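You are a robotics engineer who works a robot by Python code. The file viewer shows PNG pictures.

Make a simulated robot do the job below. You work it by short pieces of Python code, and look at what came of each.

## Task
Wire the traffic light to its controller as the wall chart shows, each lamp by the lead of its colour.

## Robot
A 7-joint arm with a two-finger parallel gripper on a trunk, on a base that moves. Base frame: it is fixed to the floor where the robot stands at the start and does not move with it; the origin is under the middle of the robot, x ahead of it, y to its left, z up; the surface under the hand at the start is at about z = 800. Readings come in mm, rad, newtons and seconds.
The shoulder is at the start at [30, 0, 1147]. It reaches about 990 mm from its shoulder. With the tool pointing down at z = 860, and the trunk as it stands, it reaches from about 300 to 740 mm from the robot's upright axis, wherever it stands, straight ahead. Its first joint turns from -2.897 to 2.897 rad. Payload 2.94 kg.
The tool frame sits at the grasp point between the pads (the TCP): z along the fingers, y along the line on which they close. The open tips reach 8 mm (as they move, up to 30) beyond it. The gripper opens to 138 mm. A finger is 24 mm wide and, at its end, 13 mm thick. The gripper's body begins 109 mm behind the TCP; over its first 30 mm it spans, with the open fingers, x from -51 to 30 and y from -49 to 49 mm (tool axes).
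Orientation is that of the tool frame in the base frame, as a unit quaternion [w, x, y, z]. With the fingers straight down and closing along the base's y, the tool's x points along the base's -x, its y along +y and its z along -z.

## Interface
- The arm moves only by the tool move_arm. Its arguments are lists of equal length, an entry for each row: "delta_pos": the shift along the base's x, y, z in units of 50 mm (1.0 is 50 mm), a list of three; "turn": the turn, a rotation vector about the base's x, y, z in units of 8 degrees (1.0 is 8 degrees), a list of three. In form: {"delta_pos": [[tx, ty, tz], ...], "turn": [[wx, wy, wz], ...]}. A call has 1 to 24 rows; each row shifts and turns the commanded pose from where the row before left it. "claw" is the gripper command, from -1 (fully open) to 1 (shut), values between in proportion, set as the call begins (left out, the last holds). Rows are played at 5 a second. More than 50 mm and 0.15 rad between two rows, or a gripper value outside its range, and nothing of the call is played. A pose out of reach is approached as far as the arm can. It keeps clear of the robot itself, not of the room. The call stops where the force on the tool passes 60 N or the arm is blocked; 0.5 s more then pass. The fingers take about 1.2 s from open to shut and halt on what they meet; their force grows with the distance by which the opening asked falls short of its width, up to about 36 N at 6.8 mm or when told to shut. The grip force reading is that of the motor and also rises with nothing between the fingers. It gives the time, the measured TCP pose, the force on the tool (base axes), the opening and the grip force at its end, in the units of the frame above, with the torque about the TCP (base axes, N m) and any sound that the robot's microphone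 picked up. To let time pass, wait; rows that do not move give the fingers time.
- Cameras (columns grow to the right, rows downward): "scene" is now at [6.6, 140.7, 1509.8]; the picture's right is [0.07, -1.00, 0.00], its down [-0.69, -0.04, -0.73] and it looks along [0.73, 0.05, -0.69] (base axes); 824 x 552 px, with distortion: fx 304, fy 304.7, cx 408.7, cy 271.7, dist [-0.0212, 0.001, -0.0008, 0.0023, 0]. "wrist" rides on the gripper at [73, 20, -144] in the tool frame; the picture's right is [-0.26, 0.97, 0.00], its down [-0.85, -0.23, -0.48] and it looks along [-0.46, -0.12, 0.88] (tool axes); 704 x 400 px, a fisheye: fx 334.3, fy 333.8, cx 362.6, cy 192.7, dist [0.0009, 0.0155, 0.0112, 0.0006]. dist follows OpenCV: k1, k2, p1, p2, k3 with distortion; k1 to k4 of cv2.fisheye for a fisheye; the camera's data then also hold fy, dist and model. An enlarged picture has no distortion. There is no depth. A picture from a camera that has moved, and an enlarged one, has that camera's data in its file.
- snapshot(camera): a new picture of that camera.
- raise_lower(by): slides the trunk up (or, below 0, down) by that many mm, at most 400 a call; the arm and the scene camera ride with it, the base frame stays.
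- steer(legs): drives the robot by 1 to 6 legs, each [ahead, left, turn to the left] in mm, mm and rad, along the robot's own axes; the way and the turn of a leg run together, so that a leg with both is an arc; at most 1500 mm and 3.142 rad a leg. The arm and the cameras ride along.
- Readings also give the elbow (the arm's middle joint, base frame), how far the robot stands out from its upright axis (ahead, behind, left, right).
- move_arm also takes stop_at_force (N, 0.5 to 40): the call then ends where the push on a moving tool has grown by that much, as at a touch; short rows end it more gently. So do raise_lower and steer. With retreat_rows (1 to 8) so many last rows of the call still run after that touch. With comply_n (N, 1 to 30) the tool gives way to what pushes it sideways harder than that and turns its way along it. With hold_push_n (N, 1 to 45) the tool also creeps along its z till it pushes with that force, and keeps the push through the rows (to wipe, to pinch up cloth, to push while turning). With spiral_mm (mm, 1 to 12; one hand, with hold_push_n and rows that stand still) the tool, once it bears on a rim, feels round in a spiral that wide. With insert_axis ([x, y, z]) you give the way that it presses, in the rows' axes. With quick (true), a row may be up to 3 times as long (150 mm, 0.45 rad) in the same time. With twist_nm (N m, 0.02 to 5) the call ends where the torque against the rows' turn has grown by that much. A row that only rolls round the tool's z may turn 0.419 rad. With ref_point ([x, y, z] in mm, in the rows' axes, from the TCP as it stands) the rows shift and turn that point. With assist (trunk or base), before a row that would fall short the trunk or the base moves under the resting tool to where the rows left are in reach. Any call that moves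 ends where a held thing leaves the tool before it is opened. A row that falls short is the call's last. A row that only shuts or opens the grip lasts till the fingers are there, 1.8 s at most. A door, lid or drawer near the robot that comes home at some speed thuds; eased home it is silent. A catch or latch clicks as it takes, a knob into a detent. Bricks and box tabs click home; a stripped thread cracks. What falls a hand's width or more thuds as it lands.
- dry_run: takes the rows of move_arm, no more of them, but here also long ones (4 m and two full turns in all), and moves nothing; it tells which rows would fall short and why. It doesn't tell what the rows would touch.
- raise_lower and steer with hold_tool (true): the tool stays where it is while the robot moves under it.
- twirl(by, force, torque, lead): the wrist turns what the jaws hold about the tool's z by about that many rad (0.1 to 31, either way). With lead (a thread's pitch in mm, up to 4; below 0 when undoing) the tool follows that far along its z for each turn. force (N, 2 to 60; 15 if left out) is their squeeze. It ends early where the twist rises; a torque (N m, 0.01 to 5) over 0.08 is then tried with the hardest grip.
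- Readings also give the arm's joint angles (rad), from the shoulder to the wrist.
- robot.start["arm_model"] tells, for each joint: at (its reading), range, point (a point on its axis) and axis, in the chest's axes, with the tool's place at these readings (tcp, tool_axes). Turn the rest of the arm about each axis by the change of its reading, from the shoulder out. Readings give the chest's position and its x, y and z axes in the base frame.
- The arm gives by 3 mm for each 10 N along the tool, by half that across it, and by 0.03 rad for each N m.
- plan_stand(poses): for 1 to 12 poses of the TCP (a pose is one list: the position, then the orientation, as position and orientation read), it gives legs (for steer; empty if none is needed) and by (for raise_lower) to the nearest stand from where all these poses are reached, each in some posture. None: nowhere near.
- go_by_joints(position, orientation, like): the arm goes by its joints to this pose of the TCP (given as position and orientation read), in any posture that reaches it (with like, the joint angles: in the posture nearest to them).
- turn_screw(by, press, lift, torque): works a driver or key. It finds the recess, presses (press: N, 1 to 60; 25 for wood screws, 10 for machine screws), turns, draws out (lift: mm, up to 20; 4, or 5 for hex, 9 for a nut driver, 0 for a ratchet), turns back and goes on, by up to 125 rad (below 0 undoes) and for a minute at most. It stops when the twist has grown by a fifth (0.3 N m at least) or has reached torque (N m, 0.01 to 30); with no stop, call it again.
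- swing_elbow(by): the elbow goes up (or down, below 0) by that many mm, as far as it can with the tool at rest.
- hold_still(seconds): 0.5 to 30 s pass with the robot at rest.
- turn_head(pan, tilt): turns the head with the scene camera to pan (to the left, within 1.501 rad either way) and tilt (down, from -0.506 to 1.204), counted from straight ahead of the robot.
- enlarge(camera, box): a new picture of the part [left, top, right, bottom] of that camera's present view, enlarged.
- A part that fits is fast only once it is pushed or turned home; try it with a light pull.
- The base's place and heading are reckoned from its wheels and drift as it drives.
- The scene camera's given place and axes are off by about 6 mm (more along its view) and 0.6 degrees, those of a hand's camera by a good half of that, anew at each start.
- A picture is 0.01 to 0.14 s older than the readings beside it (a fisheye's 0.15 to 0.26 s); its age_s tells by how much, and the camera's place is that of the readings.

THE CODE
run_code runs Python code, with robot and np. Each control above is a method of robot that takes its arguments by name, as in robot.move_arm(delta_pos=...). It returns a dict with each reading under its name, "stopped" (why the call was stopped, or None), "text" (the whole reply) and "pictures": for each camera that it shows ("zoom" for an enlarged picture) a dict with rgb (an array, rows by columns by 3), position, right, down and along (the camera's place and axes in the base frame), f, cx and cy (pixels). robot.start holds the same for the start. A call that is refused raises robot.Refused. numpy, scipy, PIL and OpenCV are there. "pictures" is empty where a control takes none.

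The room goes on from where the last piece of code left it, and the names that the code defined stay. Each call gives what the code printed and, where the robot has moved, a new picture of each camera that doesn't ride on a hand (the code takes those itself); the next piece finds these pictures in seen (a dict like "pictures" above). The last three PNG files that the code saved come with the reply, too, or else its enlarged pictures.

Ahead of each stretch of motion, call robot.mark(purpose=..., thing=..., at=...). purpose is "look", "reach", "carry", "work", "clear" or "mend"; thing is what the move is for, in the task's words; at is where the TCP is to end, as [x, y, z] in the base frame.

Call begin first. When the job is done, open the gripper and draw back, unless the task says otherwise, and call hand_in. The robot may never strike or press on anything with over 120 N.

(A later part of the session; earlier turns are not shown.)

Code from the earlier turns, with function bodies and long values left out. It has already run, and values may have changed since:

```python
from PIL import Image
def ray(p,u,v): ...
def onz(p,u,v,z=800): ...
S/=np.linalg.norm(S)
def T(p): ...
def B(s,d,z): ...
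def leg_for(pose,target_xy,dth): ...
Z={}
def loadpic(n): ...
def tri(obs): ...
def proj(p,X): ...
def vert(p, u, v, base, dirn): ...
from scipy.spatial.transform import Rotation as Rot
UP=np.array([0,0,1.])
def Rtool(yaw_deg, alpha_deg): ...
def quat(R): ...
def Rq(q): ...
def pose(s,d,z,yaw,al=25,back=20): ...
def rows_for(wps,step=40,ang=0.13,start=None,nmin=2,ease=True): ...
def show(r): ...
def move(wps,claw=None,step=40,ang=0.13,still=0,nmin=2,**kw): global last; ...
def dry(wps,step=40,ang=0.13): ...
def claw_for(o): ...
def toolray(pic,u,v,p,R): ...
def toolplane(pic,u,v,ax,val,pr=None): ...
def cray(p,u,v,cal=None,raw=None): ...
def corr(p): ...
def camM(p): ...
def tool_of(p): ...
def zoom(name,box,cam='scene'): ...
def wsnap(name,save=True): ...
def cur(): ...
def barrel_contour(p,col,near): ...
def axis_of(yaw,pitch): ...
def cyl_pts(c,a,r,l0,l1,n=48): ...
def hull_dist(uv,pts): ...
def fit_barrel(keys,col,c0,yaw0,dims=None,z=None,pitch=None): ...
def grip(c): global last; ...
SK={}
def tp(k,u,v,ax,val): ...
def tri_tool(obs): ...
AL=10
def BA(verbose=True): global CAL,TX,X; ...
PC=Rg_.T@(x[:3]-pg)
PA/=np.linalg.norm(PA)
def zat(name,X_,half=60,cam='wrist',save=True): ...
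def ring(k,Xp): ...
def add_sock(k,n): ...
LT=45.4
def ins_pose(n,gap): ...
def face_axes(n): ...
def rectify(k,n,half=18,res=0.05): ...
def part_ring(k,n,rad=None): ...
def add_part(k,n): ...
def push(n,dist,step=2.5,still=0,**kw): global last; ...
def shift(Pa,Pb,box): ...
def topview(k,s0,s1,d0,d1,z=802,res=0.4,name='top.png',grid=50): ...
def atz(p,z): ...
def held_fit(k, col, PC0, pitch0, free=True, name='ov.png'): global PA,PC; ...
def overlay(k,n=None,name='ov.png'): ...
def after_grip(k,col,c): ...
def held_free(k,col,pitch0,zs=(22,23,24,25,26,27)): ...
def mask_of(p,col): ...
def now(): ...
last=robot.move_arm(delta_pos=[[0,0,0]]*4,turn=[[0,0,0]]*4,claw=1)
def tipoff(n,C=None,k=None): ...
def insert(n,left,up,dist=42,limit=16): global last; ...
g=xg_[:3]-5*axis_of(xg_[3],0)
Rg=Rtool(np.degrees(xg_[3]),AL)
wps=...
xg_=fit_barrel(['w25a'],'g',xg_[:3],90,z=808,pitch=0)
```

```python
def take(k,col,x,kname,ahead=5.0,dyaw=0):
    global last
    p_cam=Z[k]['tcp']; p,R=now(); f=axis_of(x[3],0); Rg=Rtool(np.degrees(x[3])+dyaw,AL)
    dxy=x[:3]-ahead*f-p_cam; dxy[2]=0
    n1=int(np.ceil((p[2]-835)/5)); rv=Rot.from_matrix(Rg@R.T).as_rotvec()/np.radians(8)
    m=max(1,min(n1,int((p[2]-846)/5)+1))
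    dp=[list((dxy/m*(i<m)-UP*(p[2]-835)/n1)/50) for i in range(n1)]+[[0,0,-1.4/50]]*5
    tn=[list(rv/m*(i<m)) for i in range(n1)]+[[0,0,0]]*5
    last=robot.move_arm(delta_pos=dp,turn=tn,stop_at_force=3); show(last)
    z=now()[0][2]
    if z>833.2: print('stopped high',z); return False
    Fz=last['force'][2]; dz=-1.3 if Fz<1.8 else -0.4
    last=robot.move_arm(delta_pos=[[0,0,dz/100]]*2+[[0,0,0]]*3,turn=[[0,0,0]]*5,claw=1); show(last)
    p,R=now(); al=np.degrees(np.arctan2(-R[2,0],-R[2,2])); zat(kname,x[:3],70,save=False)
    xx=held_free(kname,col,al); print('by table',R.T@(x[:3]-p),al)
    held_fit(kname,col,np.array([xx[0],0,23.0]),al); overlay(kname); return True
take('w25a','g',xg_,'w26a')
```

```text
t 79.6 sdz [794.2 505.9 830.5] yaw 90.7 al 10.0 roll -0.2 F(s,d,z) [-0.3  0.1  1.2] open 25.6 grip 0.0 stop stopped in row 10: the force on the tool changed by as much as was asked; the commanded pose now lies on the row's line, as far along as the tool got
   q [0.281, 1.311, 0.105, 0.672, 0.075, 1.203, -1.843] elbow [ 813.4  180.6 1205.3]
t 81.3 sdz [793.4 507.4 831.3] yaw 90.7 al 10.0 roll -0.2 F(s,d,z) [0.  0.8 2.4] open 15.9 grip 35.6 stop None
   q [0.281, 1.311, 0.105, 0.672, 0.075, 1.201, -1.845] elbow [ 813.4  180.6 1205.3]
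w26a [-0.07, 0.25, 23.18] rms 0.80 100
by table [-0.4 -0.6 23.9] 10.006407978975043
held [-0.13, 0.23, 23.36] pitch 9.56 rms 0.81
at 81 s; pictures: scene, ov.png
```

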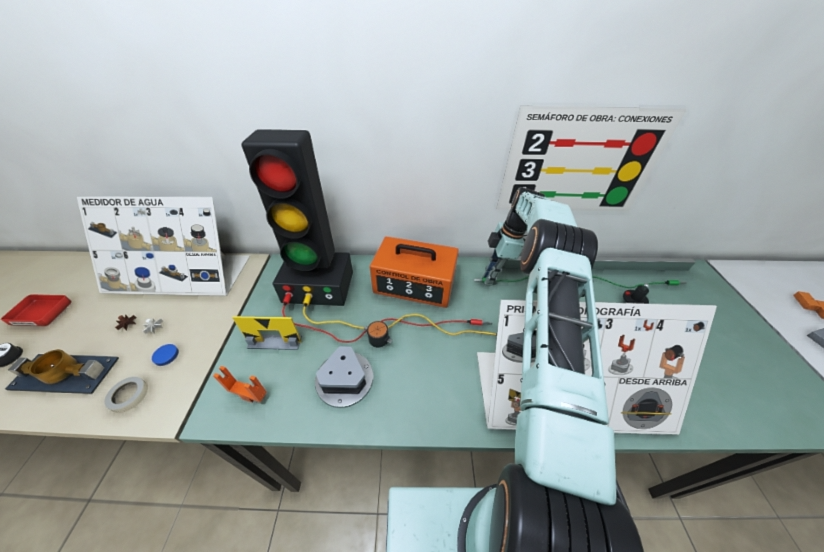

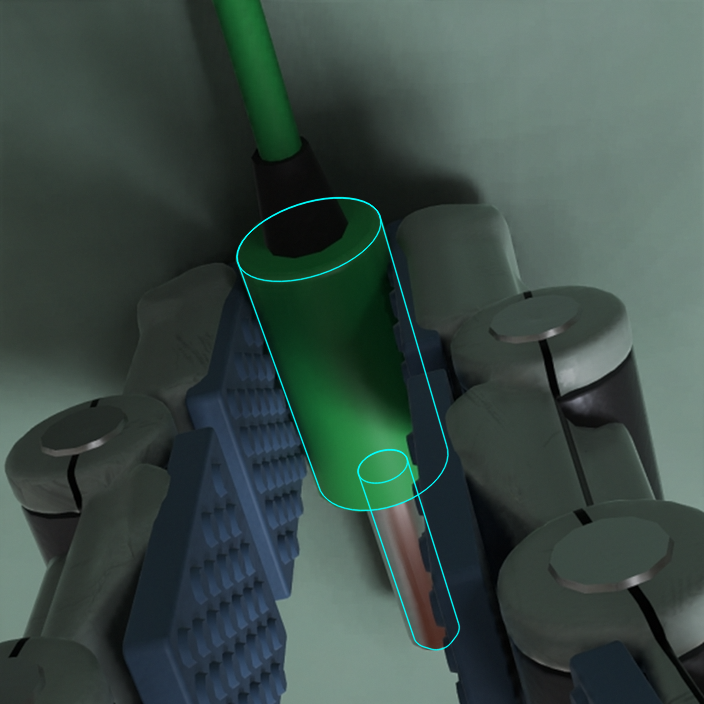

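```python
PC[1]=-0.1
pi_,Ri=ins_pose('G',5); p12,_=ins_pose('G',14)
robot.mark(purpose='carry',thing='green lead, plug to the green socket of the traffic light',at=list(pi_))
wps=[(B(800,496,862),Rtool(92,AL)),(B(835,410,876),Rtool(95,AL)),(B(905,345,880),Rtool(90,AL)),(B(1010,344,882),Rtool(75,AL)),(B(1150,350,882),Rtool(45,AL)),(p12-8*S,Rtool(1,AL)),(pi_,Ri)]
print(len(rows_for(wps,30,0.13)[0]))
r=move(wps,step=30,ang=0.13,still=2)
def preinsert(tag,n,col):
    wsnap(tag); zat(tag+n,SK[n],58,save=False); p,R=now(); zat(tag+'p',p+R@PC,70,save=False); held_free(tag+'p',col,np.degrees(np.arcsin(PA[2])))
    C,_=part_ring(tag+n,n,10.03); e1=tipoff(n,C,tag+n); e2=tipoff(n); overlay(tag+n,n)
preinsert('w27','G','g')
zoom('s27',[375,240,695,400]); Image.fromarray(Z['s27']['rgb']).save('s27.png')
```

```text
23
Traceback (most recent call last):
  File "code60", line 6, in <module>
    r=move(wps,step=30,ang=0.13,still=2)
  File "code13", line 30, in move
    assert len(dp)<=24,len(dp)
           ^^^^^^^^^^^
AssertionError: 25
at 81 s; pictures: none, as the robot has not moved
```

```python
r=move(wps,step=32,ang=0.135,still=2)
def preinsert(tag,n,col):
    wsnap(tag); zat(tag+n,SK[n],58,save=False); p,R=now(); zat(tag+'p',p+R@PC,70,save=False); held_free(tag+'p',col,np.degrees(np.arcsin(PA[2])))
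    C,_=part_ring(tag+n,n,10.03); e1=tipoff(n,C,tag+n); e2=tipoff(n); overlay(tag+n,n)
preinsert('w27','G','g')
zoom('s27',[375,240,695,400]); Image.fromarray(Z['s27']['rgb']).save('s27.png')
```

```text
t 86.4 sdz [1289.3  334.1  866.8] yaw -1.5 al 9.7 roll 0.0 F(s,d,z) [ 0.2 -0.2  0.5] open 15.9 grip 35.5 stop None
   q [-0.984, 0.993, -0.499, 1.34, 0.422, 0.785, 0.48] elbow [1163.6   18.6 1318.3]
w27p [-0.4, -0.12, 24.37] rms 1.61 98
ring w27G G [-1.3, -0.26] n 583 rms 0.11 [1288.3  389.   845.3]
tip: left -0.17 depth -5.53 up -1.99 | axis yaw err 0.05 pitch 0.16
tip: left 0.94 depth -5.46 up -1.41 | axis yaw err 0.05 pitch 0.16
at 86 s; pictures: scene, w27.png, ov.png, s27.png
```

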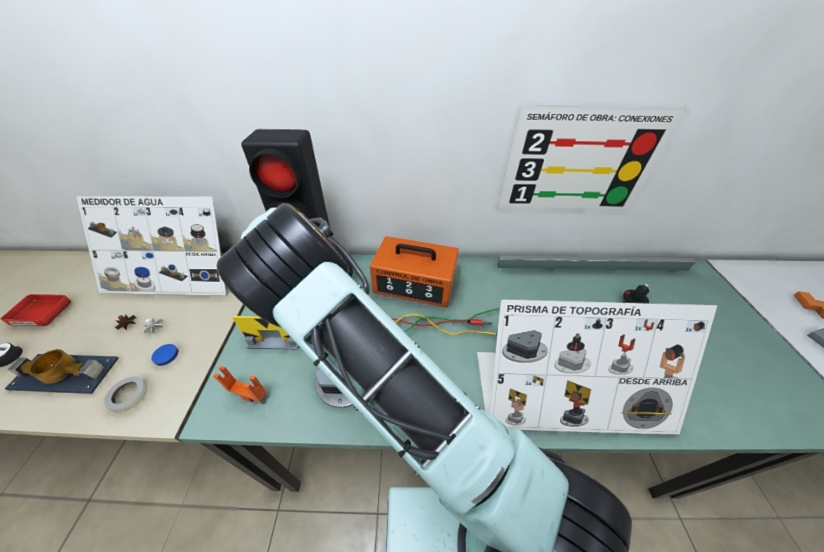

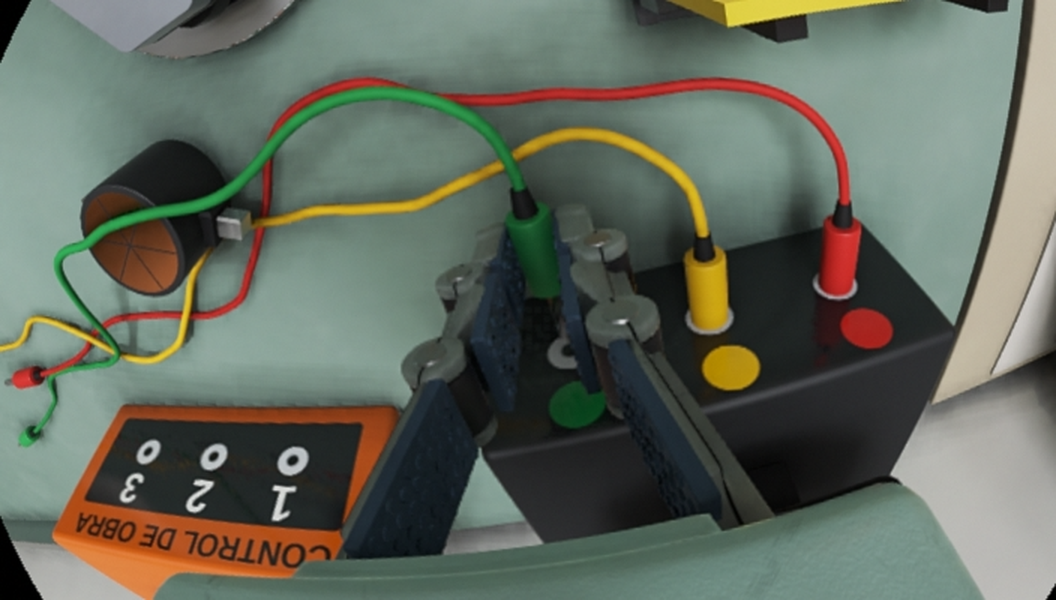

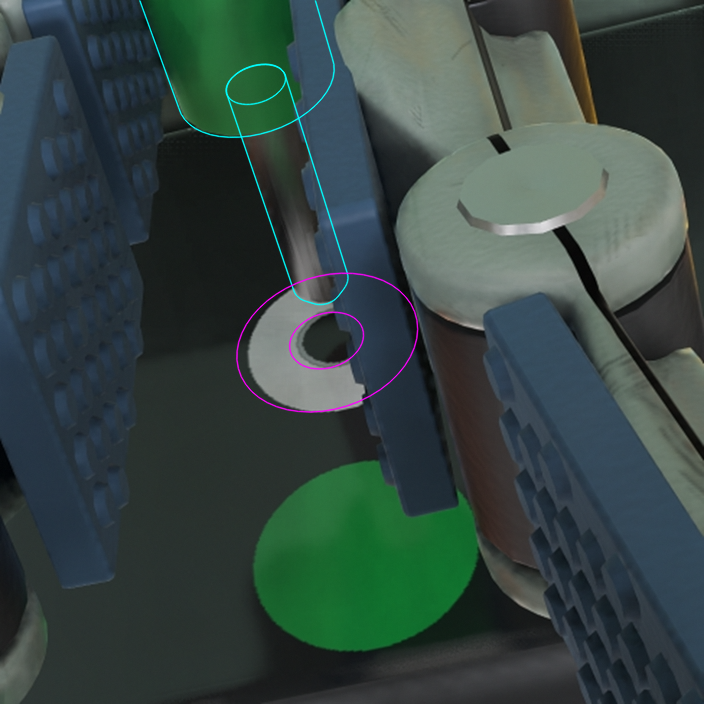

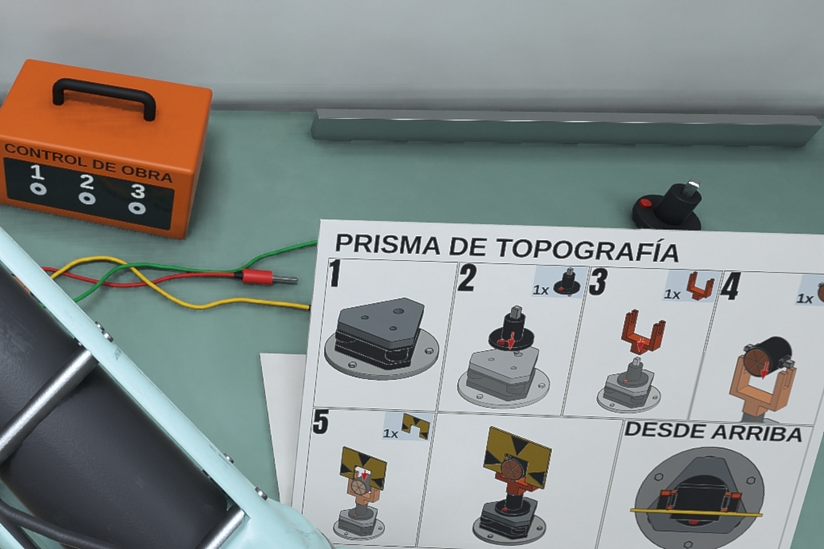

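```python
robot.mark(purpose='work',thing='green lead, plug into the green socket of the traffic light',at=list(ins_pose('G',-29.6)[0]))
r=insert('G',-0.1,-1.8,dist=45)
def pulltest(n):
    f,l=face_axes(n); F=np.array(last['force'])@f
    d=-(3.0-F)/1.8; r=push(n,min(d,-1.0),step=1.2,still=3,stop_at_force=10); tipoff(n)
    if 'mean force' in r: print('pull',np.array(r['mean force'])@f)
if r.get('heard'): pulltest('G')
zat('w28G',SK['G'],58,save=False); overlay('w28G','G')
zoom('w28b',[0,170,160,330],'wrist'); Image.fromarray(Z['w28b']['rgb']).save('w28b.png')
```

```text
t 91.6 sdz [1287.8  370.1  868.2] yaw -1.6 al 8.9 roll -0.3 F(s,d,z) [-0.4 -2.7  1.9] open 15.9 grip 35.4 stop stopped in row 23: the force on the tool changed by as much as was asked; the commanded pose now lies on the row's line, as far along as the tool got
   q [-0.906, 1.065, -0.489, 1.169, 0.412, 0.883, 0.475] elbow [1154.9   45.4 1292.9]
   heard: snap
tip: left 0.07 depth 30.33 up -0.75 | axis yaw err -0.10 pitch -0.65
t 92.9 sdz [1287.7  369.9  867.9] yaw -1.6 al 9.5 roll -0.3 F(s,d,z) [0.9 3.  0.5] open 15.9 grip 35.9 stop None
   q [-0.913, 1.058, -0.49, 1.189, 0.412, 0.864, 0.475] elbow [1157.2   41.7 1298. ]
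    {'mean force': [1.97, -1.3, -0.51], "joints allow a turn about the tool's z of": [2.793, -4.189]} torque [-0.04, -0.07, 0.04]
tip: left 0.47 depth 29.95 up 0.14 | axis yaw err -0.06 pitch -0.05
pull 2.3266865183602397
at 93 s; pictures: scene, ov.png, w28b.png
```

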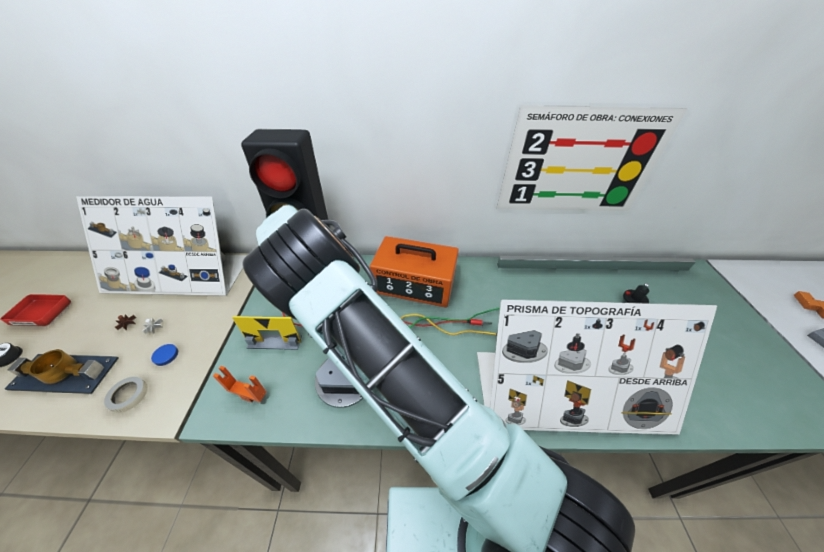

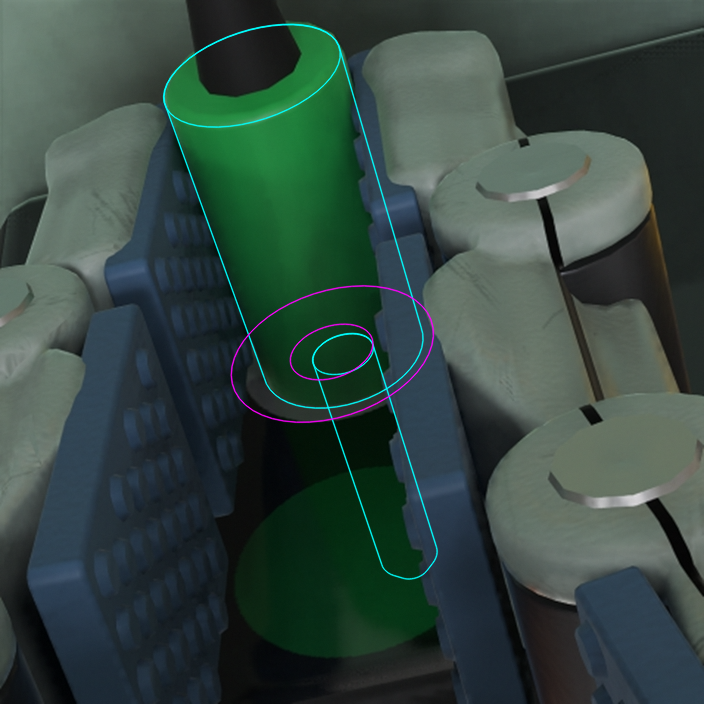

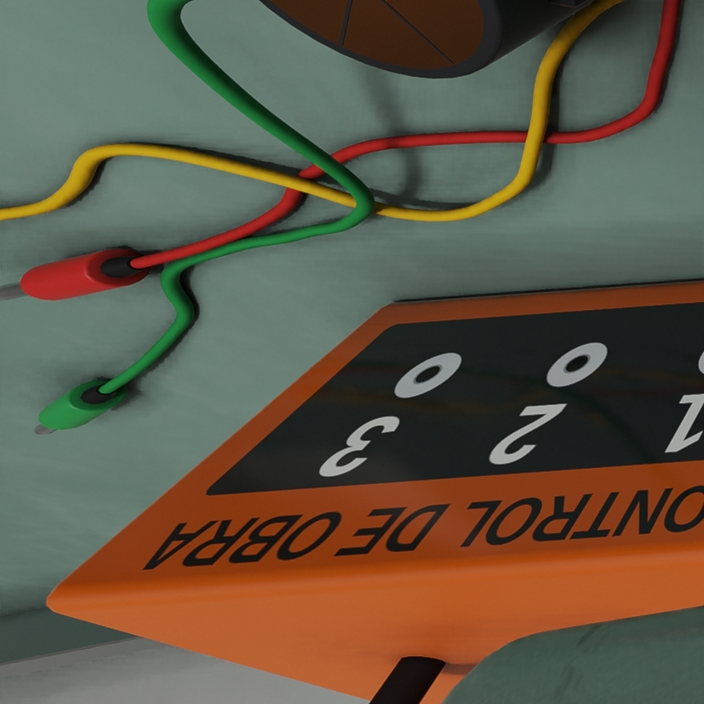

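```python
q=corr(Z['w28b']); c_=onz(q,78,408,808); print(T(c_),T(onz(q,104,391,808)),T(onz(q,38,431,808)))
xg2=fit_barrel(['w28b'],'g',c_,-80,dims=(7.9,31.7),z=808,pitch=0)
g=xg2[:3]-5*axis_of(xg2[3],0); Rg=Rtool(np.degrees(xg2[3]),AL)
wps=[(B(1283,350,905),Rtool(-2,AL)),(B(1100,340,940),Rtool(-30,AL)),(B(900,355,935),Rtool(-65,AL)),(atz(g+25*S,895),Rg),(atz(g,860),Rg)]
dry(wps+[(atz(g,831),Rg)],step=36)
```

```text
[731.8 399.7 808. ] [760.8 393.9 808. ] [688.1 407.2 808. ]
barrel ['w28b'] [895.8 347.4 808.2] yaw,pitch [-78.9  27.4] dims [] rms 174.86
17 every row is in reach
at 93 s; pictures: scene
```

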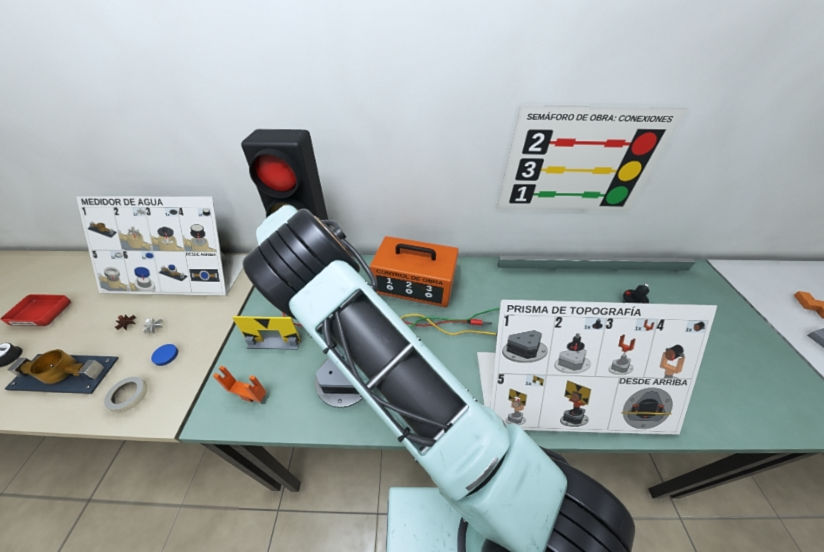

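```python
xg2=np.concatenate([B(733,399.5,808),[np.radians(-79.6),0]])
g=xg2[:3]-5*axis_of(xg2[3],0); Rg=Rtool(np.degrees(xg2[3]),AL)
wps=[(B(1283,350,905),Rtool(-2,AL)),(B(1100,340,940),Rtool(-30,AL)),(B(900,355,935),Rtool(-65,AL)),(atz(g+25*S,895),Rg),(atz(g,860),Rg)]
dp,tn=rows_for(wps+[(atz(g,831),Rg)],36); t_=robot.dry_run(delta_pos=dp,turn=tn)['text']; print(t_)
if 'every row' in t_:
    robot.mark(purpose='clear',thing='green plug in the traffic light',at=list(B(1283,350,905)))
    grip(claw_for(26))
    robot.mark(purpose='reach',thing='free plug of the green lead',at=list(atz(g,831)))
    r=move(wps,step=36,still=2)
    wsnap('w29'); zat('w29a',xg2[:3],75)
    xg2=fit_barrel(['w29a'],'g',xg2[:3],-80,z=808,pitch=0); print(T(Z['w29a']['tcp']),T(now()[0]))
    zoom('s29',[255,250,495,410]); Image.fromarray(Z['s29']['rgb']).save('s29.png')
```

```text
every row is in reach
t 93.5 sdz [1288.2  368.1  866.4] yaw -1.6 al 9.5 roll -0.3 F(s,d,z) [ 0.2 -0.4  0.5] open 25.6 grip 0.0 stop None
   q [-0.916, 1.056, -0.49, 1.196, 0.412, 0.86, 0.475] elbow [1156.3   39.1 1296.2]
t 97.8 sdz [737.2 397.4 861.1] yaw -79.5 al 9.8 roll 0.4 F(s,d,z) [-0.4  0.1  0.2] open 25.6 grip 0.1 stop None
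   q [-0.243, 1.019, -0.749, 1.492, 0.654, 0.817, 0.756] elbow [ 961.1  148.6 1312.8]
barrel ['w29a'] [741.1 398.8 808. ] yaw,pitch [-78.7  -0. ] dims [7.79, 31.68] rms 0.44
[738.1 399.  861. ] [737.7 398.2 861. ]
at 98 s; pictures: scene, w29.png, w29a.png, s29.png
```

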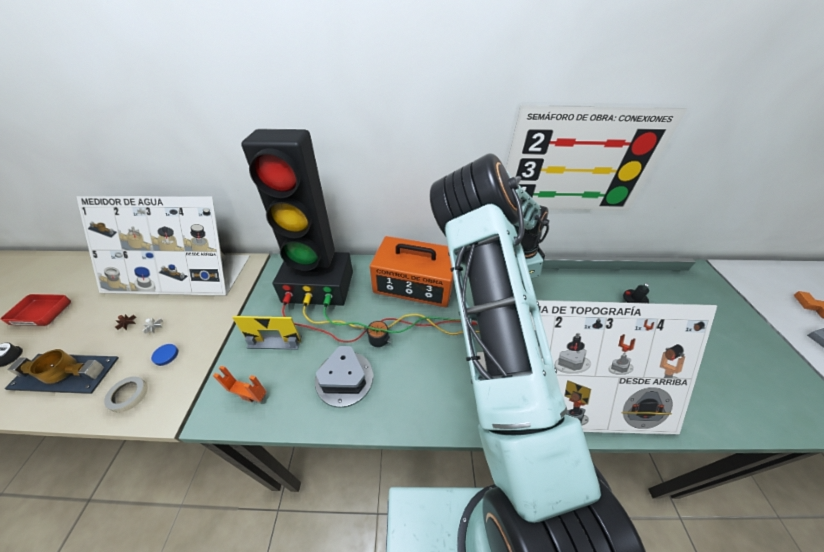

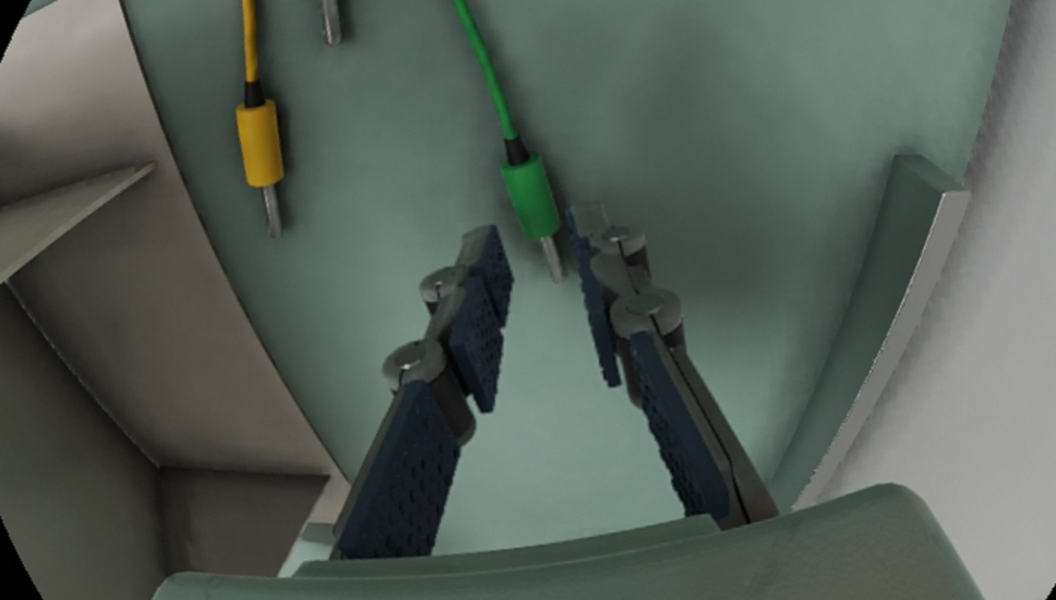

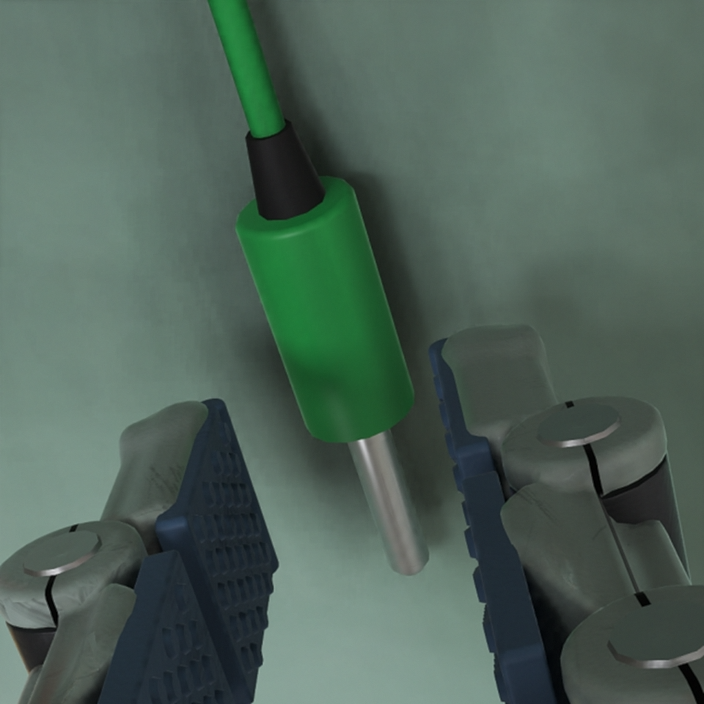

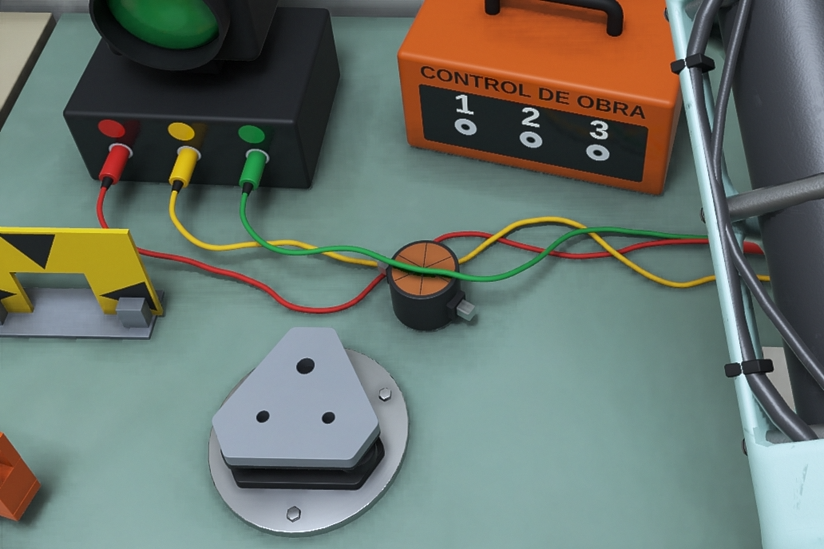

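```python
zat('w29y',B(765,297,808),70,save=False); xy2=fit_barrel(['w29y'],'y',onz(corr(Z['w29']),260/1.5,143/1.5,808),-90,z=808,pitch=0)
take('w29a','g',xg2,'w30a')
```

```text
barrel ['w29y'] [781.5 292.2 808. ] yaw,pitch [-101.1   -0. ] dims [8.06, 31.66] rms 0.5
t 100.6 sdz [744.8 397.5 831.2] yaw -79.0 al 10.3 roll -0.3 F(s,d,z) [ 0.5 -0.2  0.5] open 25.6 grip 0.0 stop stopped in row 11: the force on the tool changed by as much as was asked; the commanded pose now lies on the row's line, as far along as the tool got
   q [-0.258, 1.075, -0.74, 1.492, 0.688, 0.778, 0.75] elbow [ 970.2  156.6 1298.4]
t 102.1 sdz [744.8 397.3 830.9] yaw -79.0 al 10.2 roll -0.2 F(s,d,z) [-0.5 -0.2  2.4] open 16.1 grip 35.6 stop None
   q [-0.257, 1.077, -0.738, 1.492, 0.688, 0.778, 0.75] elbow [ 971.   157.5 1294.8]
w30a [-0.98, -0.12, 24.96] rms 2.16 85
by table [-0.5  0.6 24.1] 10.262260167420925
held [-0.22, 0.12, 23.08] pitch 13.13 rms 1.86
at 102 s; pictures: scene, ov.png
```

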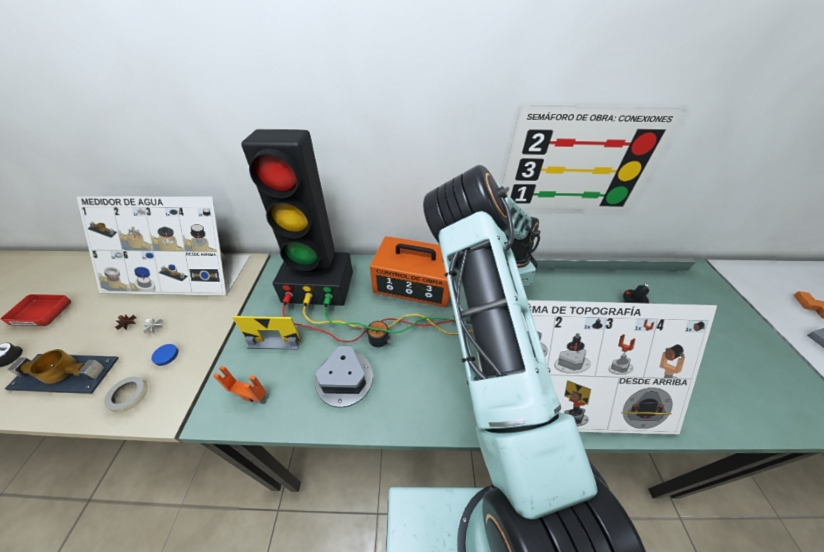

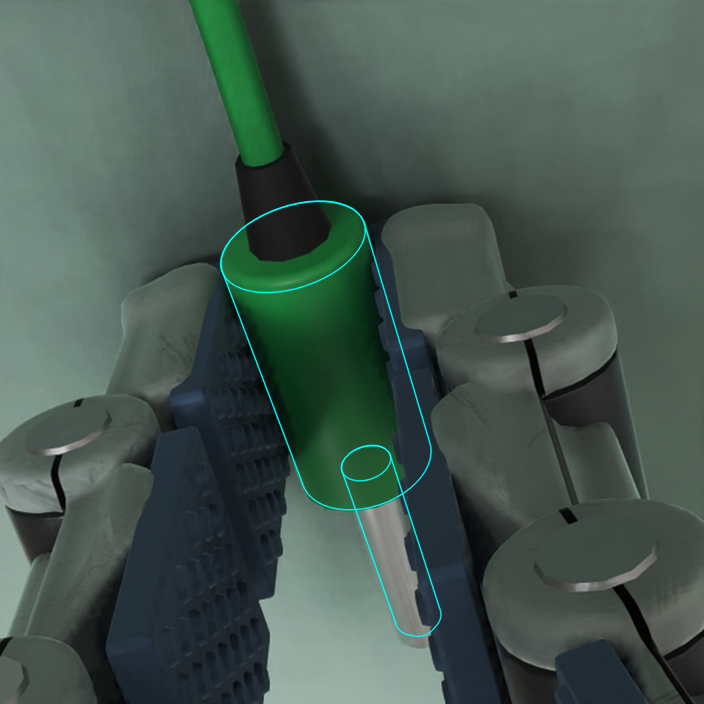

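```python
PC=np.array([0.0,0.1,23.2]); PA=np.array([-np.cos(np.radians(10.2)),0,np.sin(np.radians(10.2))]); overlay('w30a')
for k in ('w28b',):
    for n in '23': add_sock(k,n)
for n in '123': add_sock('s29',n)
BA(['S'+n for n in 'RYG123'])
for n in '123': SK[n]=X['S'+n].copy(); SK[n][2]=845.3
pi_,Ri=ins_pose('1',5); p12,_=ins_pose('1',16); print(T(pi_))
wps=[(B(755,395,875),Rtool(-75,AL)),(B(850,365,925),Rtool(-45,AL)),(B(980,325,920),Rtool(-13,AL)),(B(1075,348,890),Rtool(-10,AL)),(p12+UP*2,Ri),(pi_,Ri)]
dry(wps,step=26,ang=0.12)
```

```text
w28b 2 [576.5 363.2] [577.4 362.3]
w28b 3 [427.2 373.9] [428.9 373.5]
s29 1 [465.  126.6] [465.7 127.2]
s29 2 [530.3 139.4] [531.1 140. ]
s29 3 [597.2 152.5] [598.  152.9]
cost 84.7 wrist dt [-0.   0.6  3.3] [0.6 0.3 0.6] mrad [ -3.2 -10.5  -4.4] [1.3 1.9 1.5] scene [-0.2  0.8  9.1] [-9.4 -7.7  6.9]
SR [1407.2  392.1  845.4] sd [0.6 0.6 0.6] [0.4, 0.7, 0.4]
SY [1347.3  390.6  845.1] sd [1.5 0.8 0.7] [0.1, 0.5]
SG [1287.  389.  845.] sd [0.6 0.5 0.5] [0.3, 0.2, 0.3]
S1 [1109.9  429.8  844.7] sd [0.7 0.7 0.6] [0.5, 0.6, 1.6, 0.7]
S2 [1051.5  416.2  844.8] sd [0.6 0.8 0.6] [0.4, 0.7, 2.3, 0.3, 0.7]
S3 [993.2 402.6 845.1] sd [0.7 1.  0.6] [0.3, 0.5, 3.2, 0.3, 0.6]
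[1122.2  376.7  868.1]
19 every row is in reach
at 102 s; pictures: scene, ov.png
```

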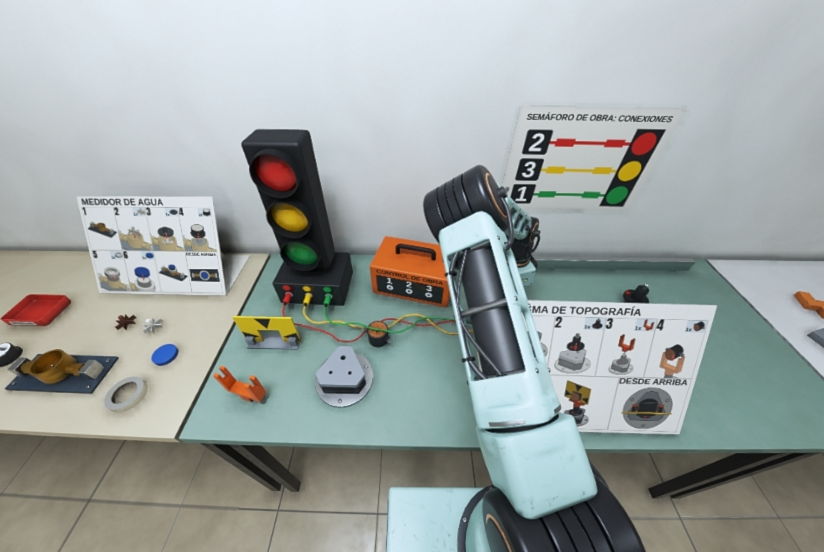

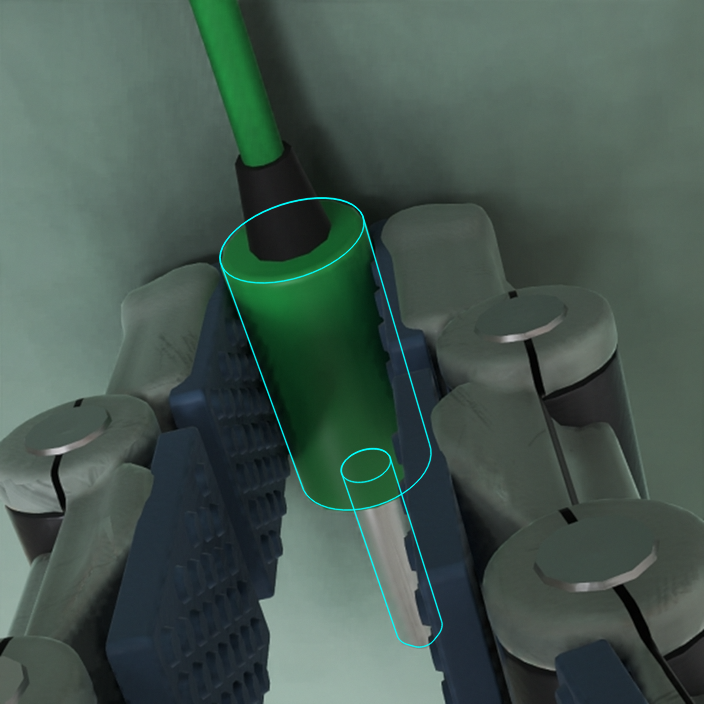

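```python
def path_clear(wps,step,ang):
    dp,tn=rows_for(wps,step,ang); p,R=now(); f,l=face_axes('2'); out=[]
    for a,b in zip(dp,tn):
        p=p+np.array(a)*50; R=Rot.from_rotvec(np.array(b)*np.radians(8)).as_matrix()@R; m=1e9
        for t in (PC+LT*PA,[-13,22,28],[-13,-22,28],[13,22,28],[13,-22,28],[-14,34,-7],[-14,-34,-7],[14,34,-7],[14,-34,-7]):
            e=p+R@np.array(t)-SK['2']; v=np.maximum([abs(e@l)-122,-(e@f),e@f-150,e[2]-75],0); m=min(m,np.linalg.norm(v))
        cam=T(p+R@np.array([85,23,-145.])); ds=np.linalg.norm([max(cam[0]-867,0),max(cam[1]-201,0),max(cam[2]-1064,0)])
        out.append((int(m),int(ds)))
    print(out); return min(o[0] for o in out[:-2]),min(o[1] for o in out)
wps[2]=(B(975,322,920),Rtool(-15,AL))
m,ms=path_clear(wps,26,0.12)
if m>=8 and ms>50:
    robot.mark(purpose='carry',thing='green lead, plug to socket 1 of the controller',at=list(pi_))
    r=move(wps,step=24,ang=0.12,still=2)
    preinsert('w31','1','g')
    zoom('s31',[300,250,540,410]); Image.fromarray(Z['s31']['rgb']).save('s31.png')
```

```text
[(150, 195), (144, 189), (131, 175), (111, 157), (87, 142), (63, 132), (42, 127), (32, 126), (22, 131), (22, 140), (19, 151), (26, 165), (28, 186), (27, 209), (24, 233), (22, 256), (21, 286), (16, 310), (5, 311)]
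t 106.9 sdz [1122.7  376.9  867.3] yaw -12.7 al 10.3 roll 0.1 F(s,d,z) [0.1 0.  0. ] open 16.1 grip 35.8 stop None
   q [-0.766, 0.885, -0.513, 1.581, 0.468, 0.653, 0.333] elbow [1102.6   56.4 1349.9]
w31p [-1.22, -0.2, 25.51] rms 1.16 99
ring w311 1 [-0.81, 0.36] n 709 rms 0.12 [1110.7  430.   844.9]
tip: left 0.22 depth -5.63 up -0.11 | axis yaw err 0.45 pitch 0.01
tip: left 0.98 depth -5.23 up -0.62 | axis yaw err 0.45 pitch 0.01
at 107 s; pictures: scene, w31.png, ov.png, s31.png
```

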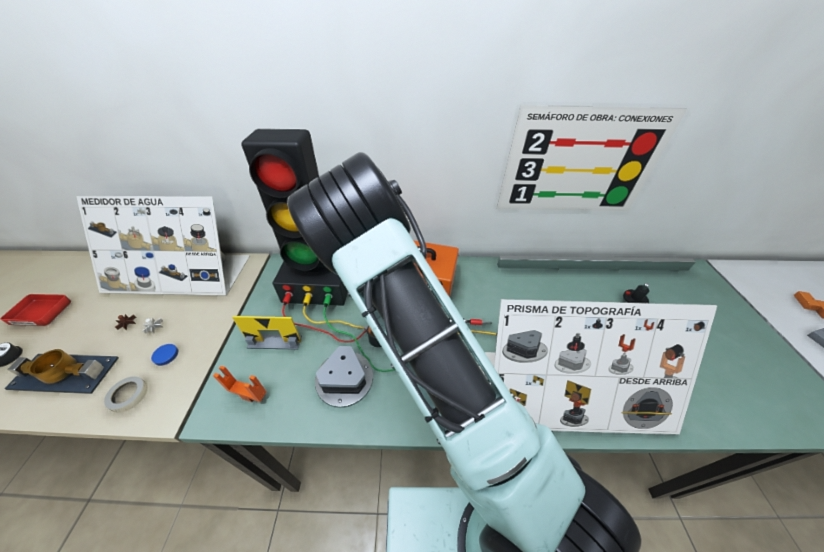

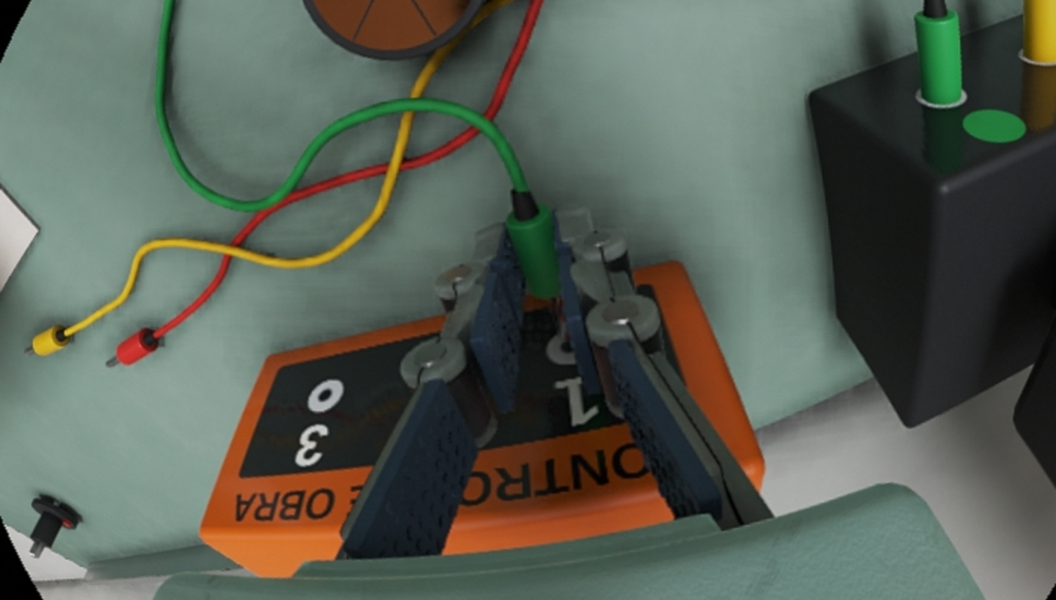

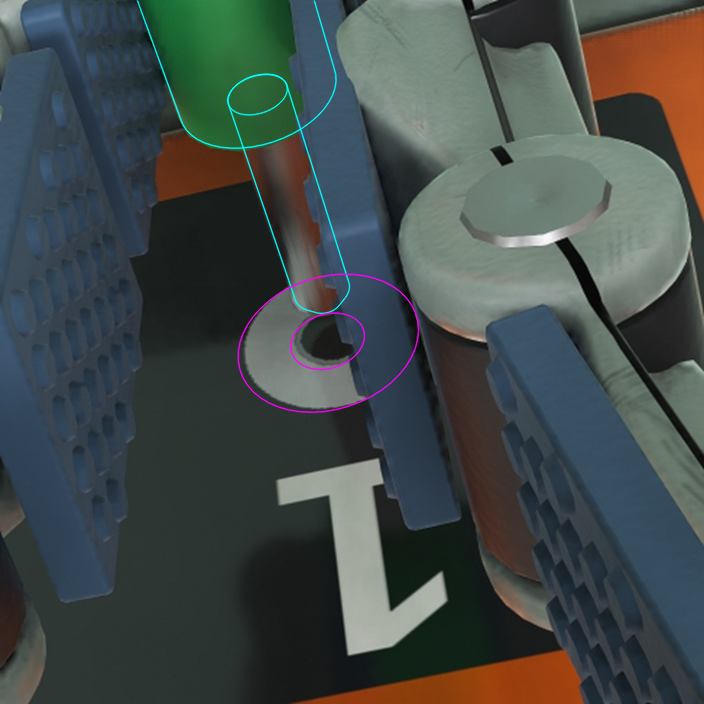

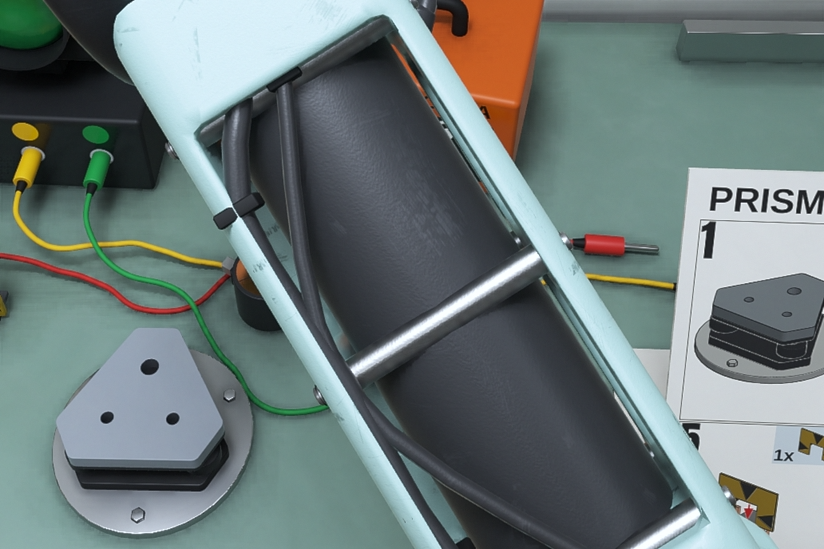

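```python
robot.mark(purpose='work',thing='green lead, plug into socket 1 of the controller',at=list(ins_pose('1',-29.6)[0]))
r=insert('1',0.4,-0.3,dist=45)
if r.get('heard'): pulltest('1')
zat('w32',SK['1'],58,save=False); overlay('w32','1')
zat('w323',SK['3'],58,save=False); part_ring('w323','3'); wsnap('w32w')
```

```text
t 112.0 sdz [1114.9  410.4  867. ] yaw -13.0 al 9.8 roll 0.0 F(s,d,z) [-1.4 -4.   3.8] open 16.1 grip 35.2 stop stopped in row 23: the force on the tool changed by as much as was asked; the commanded pose now lies on the row's line, as far along as the tool got
   q [-0.703, 0.942, -0.508, 1.449, 0.457, 0.724, 0.332] elbow [1093.5   78.  1334.1]
   heard: snap
tip: left 0.82 depth 29.20 up -0.38 | axis yaw err 0.15 pitch -0.32
t 113.5 sdz [1114.9  410.2  866.7] yaw -13.0 al 10.6 roll 0.0 F(s,d,z) [-1.3  3.   3.7] open 16.1 grip 35.8 stop None
   q [-0.709, 0.937, -0.51, 1.463, 0.457, 0.709, 0.333] elbow [1093.3   75.3 1334.9]
    {'mean force': [1.39, -1.94, 3.87], "joints allow a turn about the tool's z of": [2.967, -4.189]} torque [-0.18, -0.1, 0.01]
tip: left 0.64 depth 29.57 up -0.32 | axis yaw err 0.13 pitch 0.32
pull 2.3865293904202622
ring w323 3 [-1.16, -1.25, 10.0] n 1145 rms 0.04 [994.3 402.9 846.5]
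at 114 s; pictures: scene, ov.png, w32w.png
```

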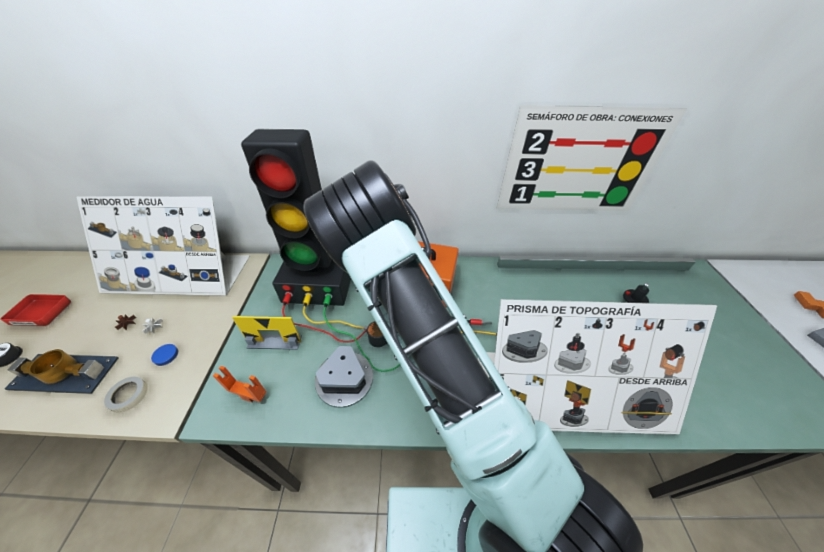

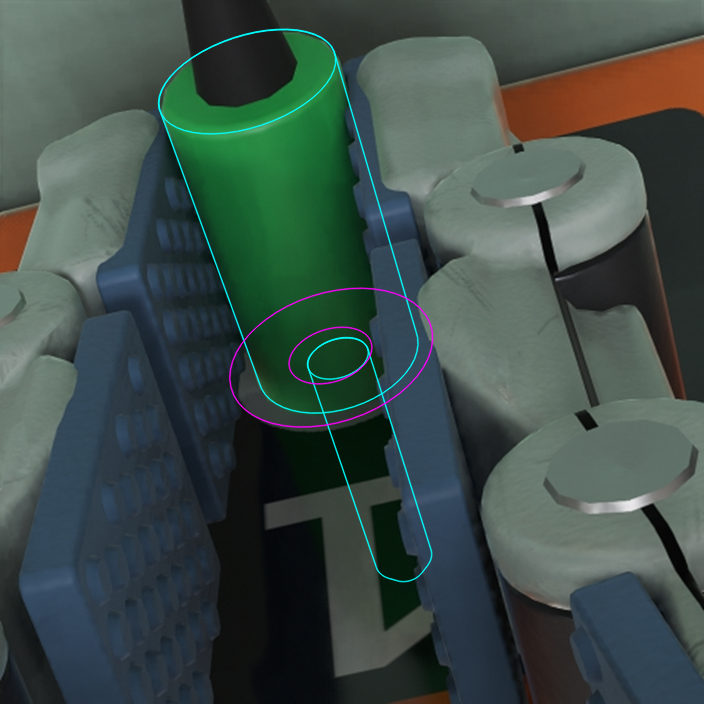

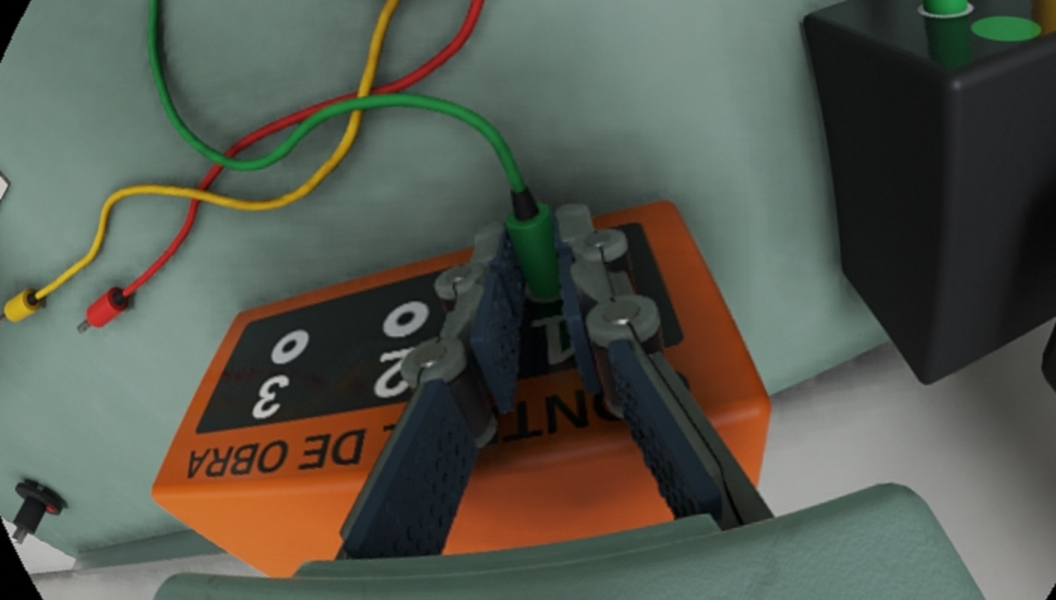

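```python
zoom('s32',[420,280,557,371]); xr2=fit_barrel(['s32'],'r',B(856,338,808),-93,dims=(7.9,31.7),z=808,pitch=0)
g=xr2[:3]-5*axis_of(xr2[3],0); Rg=Rtool(np.degrees(xr2[3]),AL)
wps=[(B(1117,388,903),Rtool(-14,AL)),(B(990,340,920),Rtool(-55,AL)),(atz(g+25*S,895),Rg),(atz(g,858),Rg)]
dp,tn=rows_for(wps+[(atz(g,831),Rg)],30); t_=robot.dry_run(delta_pos=dp,turn=tn)['text']; print(t_); path_clear(wps,30,0.13)
if 'every row' in t_ and np.linalg.norm(xr2[:3]-B(856,338,808))<15:
    robot.mark(purpose='clear',thing='green plug in the controller',at=list(B(1117,388,903)))
    grip(claw_for(26))
    robot.mark(purpose='reach',thing='free plug of the red lead',at=list(atz(g,831)))
    r=move(wps,step=30,still=2)
    wsnap('w33'); zat('w33a',xr2[:3],75)
    xr2=fit_barrel(['w33a'],'r',xr2[:3],-93,z=808,pitch=0); print(T(Z['w33a']['tcp']),T(now()[0]))
```

```text
barrel ['s32'] [857.4 337.2 808. ] yaw,pitch [-93.9   0. ] dims [] rms 0.61
every row is in reach
[(0, 314), (0, 311), (0, 308), (6, 298), (12, 283), (17, 266), (21, 251), (24, 240), (23, 231), (17, 223), (22, 217), (21, 212), (36, 209), (52, 200), (59, 195)]
t 114.5 sdz [1114.9  410.   866.6] yaw -13.0 al 10.6 roll 0.0 F(s,d,z) [ 0.1  0.3 -0.5] open 25.3 grip 0.0 stop None
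   q [-0.709, 0.935, -0.51, 1.463, 0.457, 0.709, 0.332] elbow [1093.3   75.3 1334.9]
t 118.0 sdz [864.2 334.1 857.1] yaw -93.6 al 9.5 roll -0.2 F(s,d,z) [ 0.3  0.4 -0.7] open 25.3 grip 0.1 stop None
   q [-0.588, 0.955, -0.831, 1.756, 0.712, 0.789, 1.121] elbow [1054.3  101.6 1337.2]
barrel ['w33a'] [857.1 336.8 808. ] yaw,pitch [-94.  -0.] dims [8.02, 31.61] rms 0.72
[862.6 335.6 856.8] [863.4 334.8 857. ]
at 118 s; pictures: scene, w33.png, w33a.png
```

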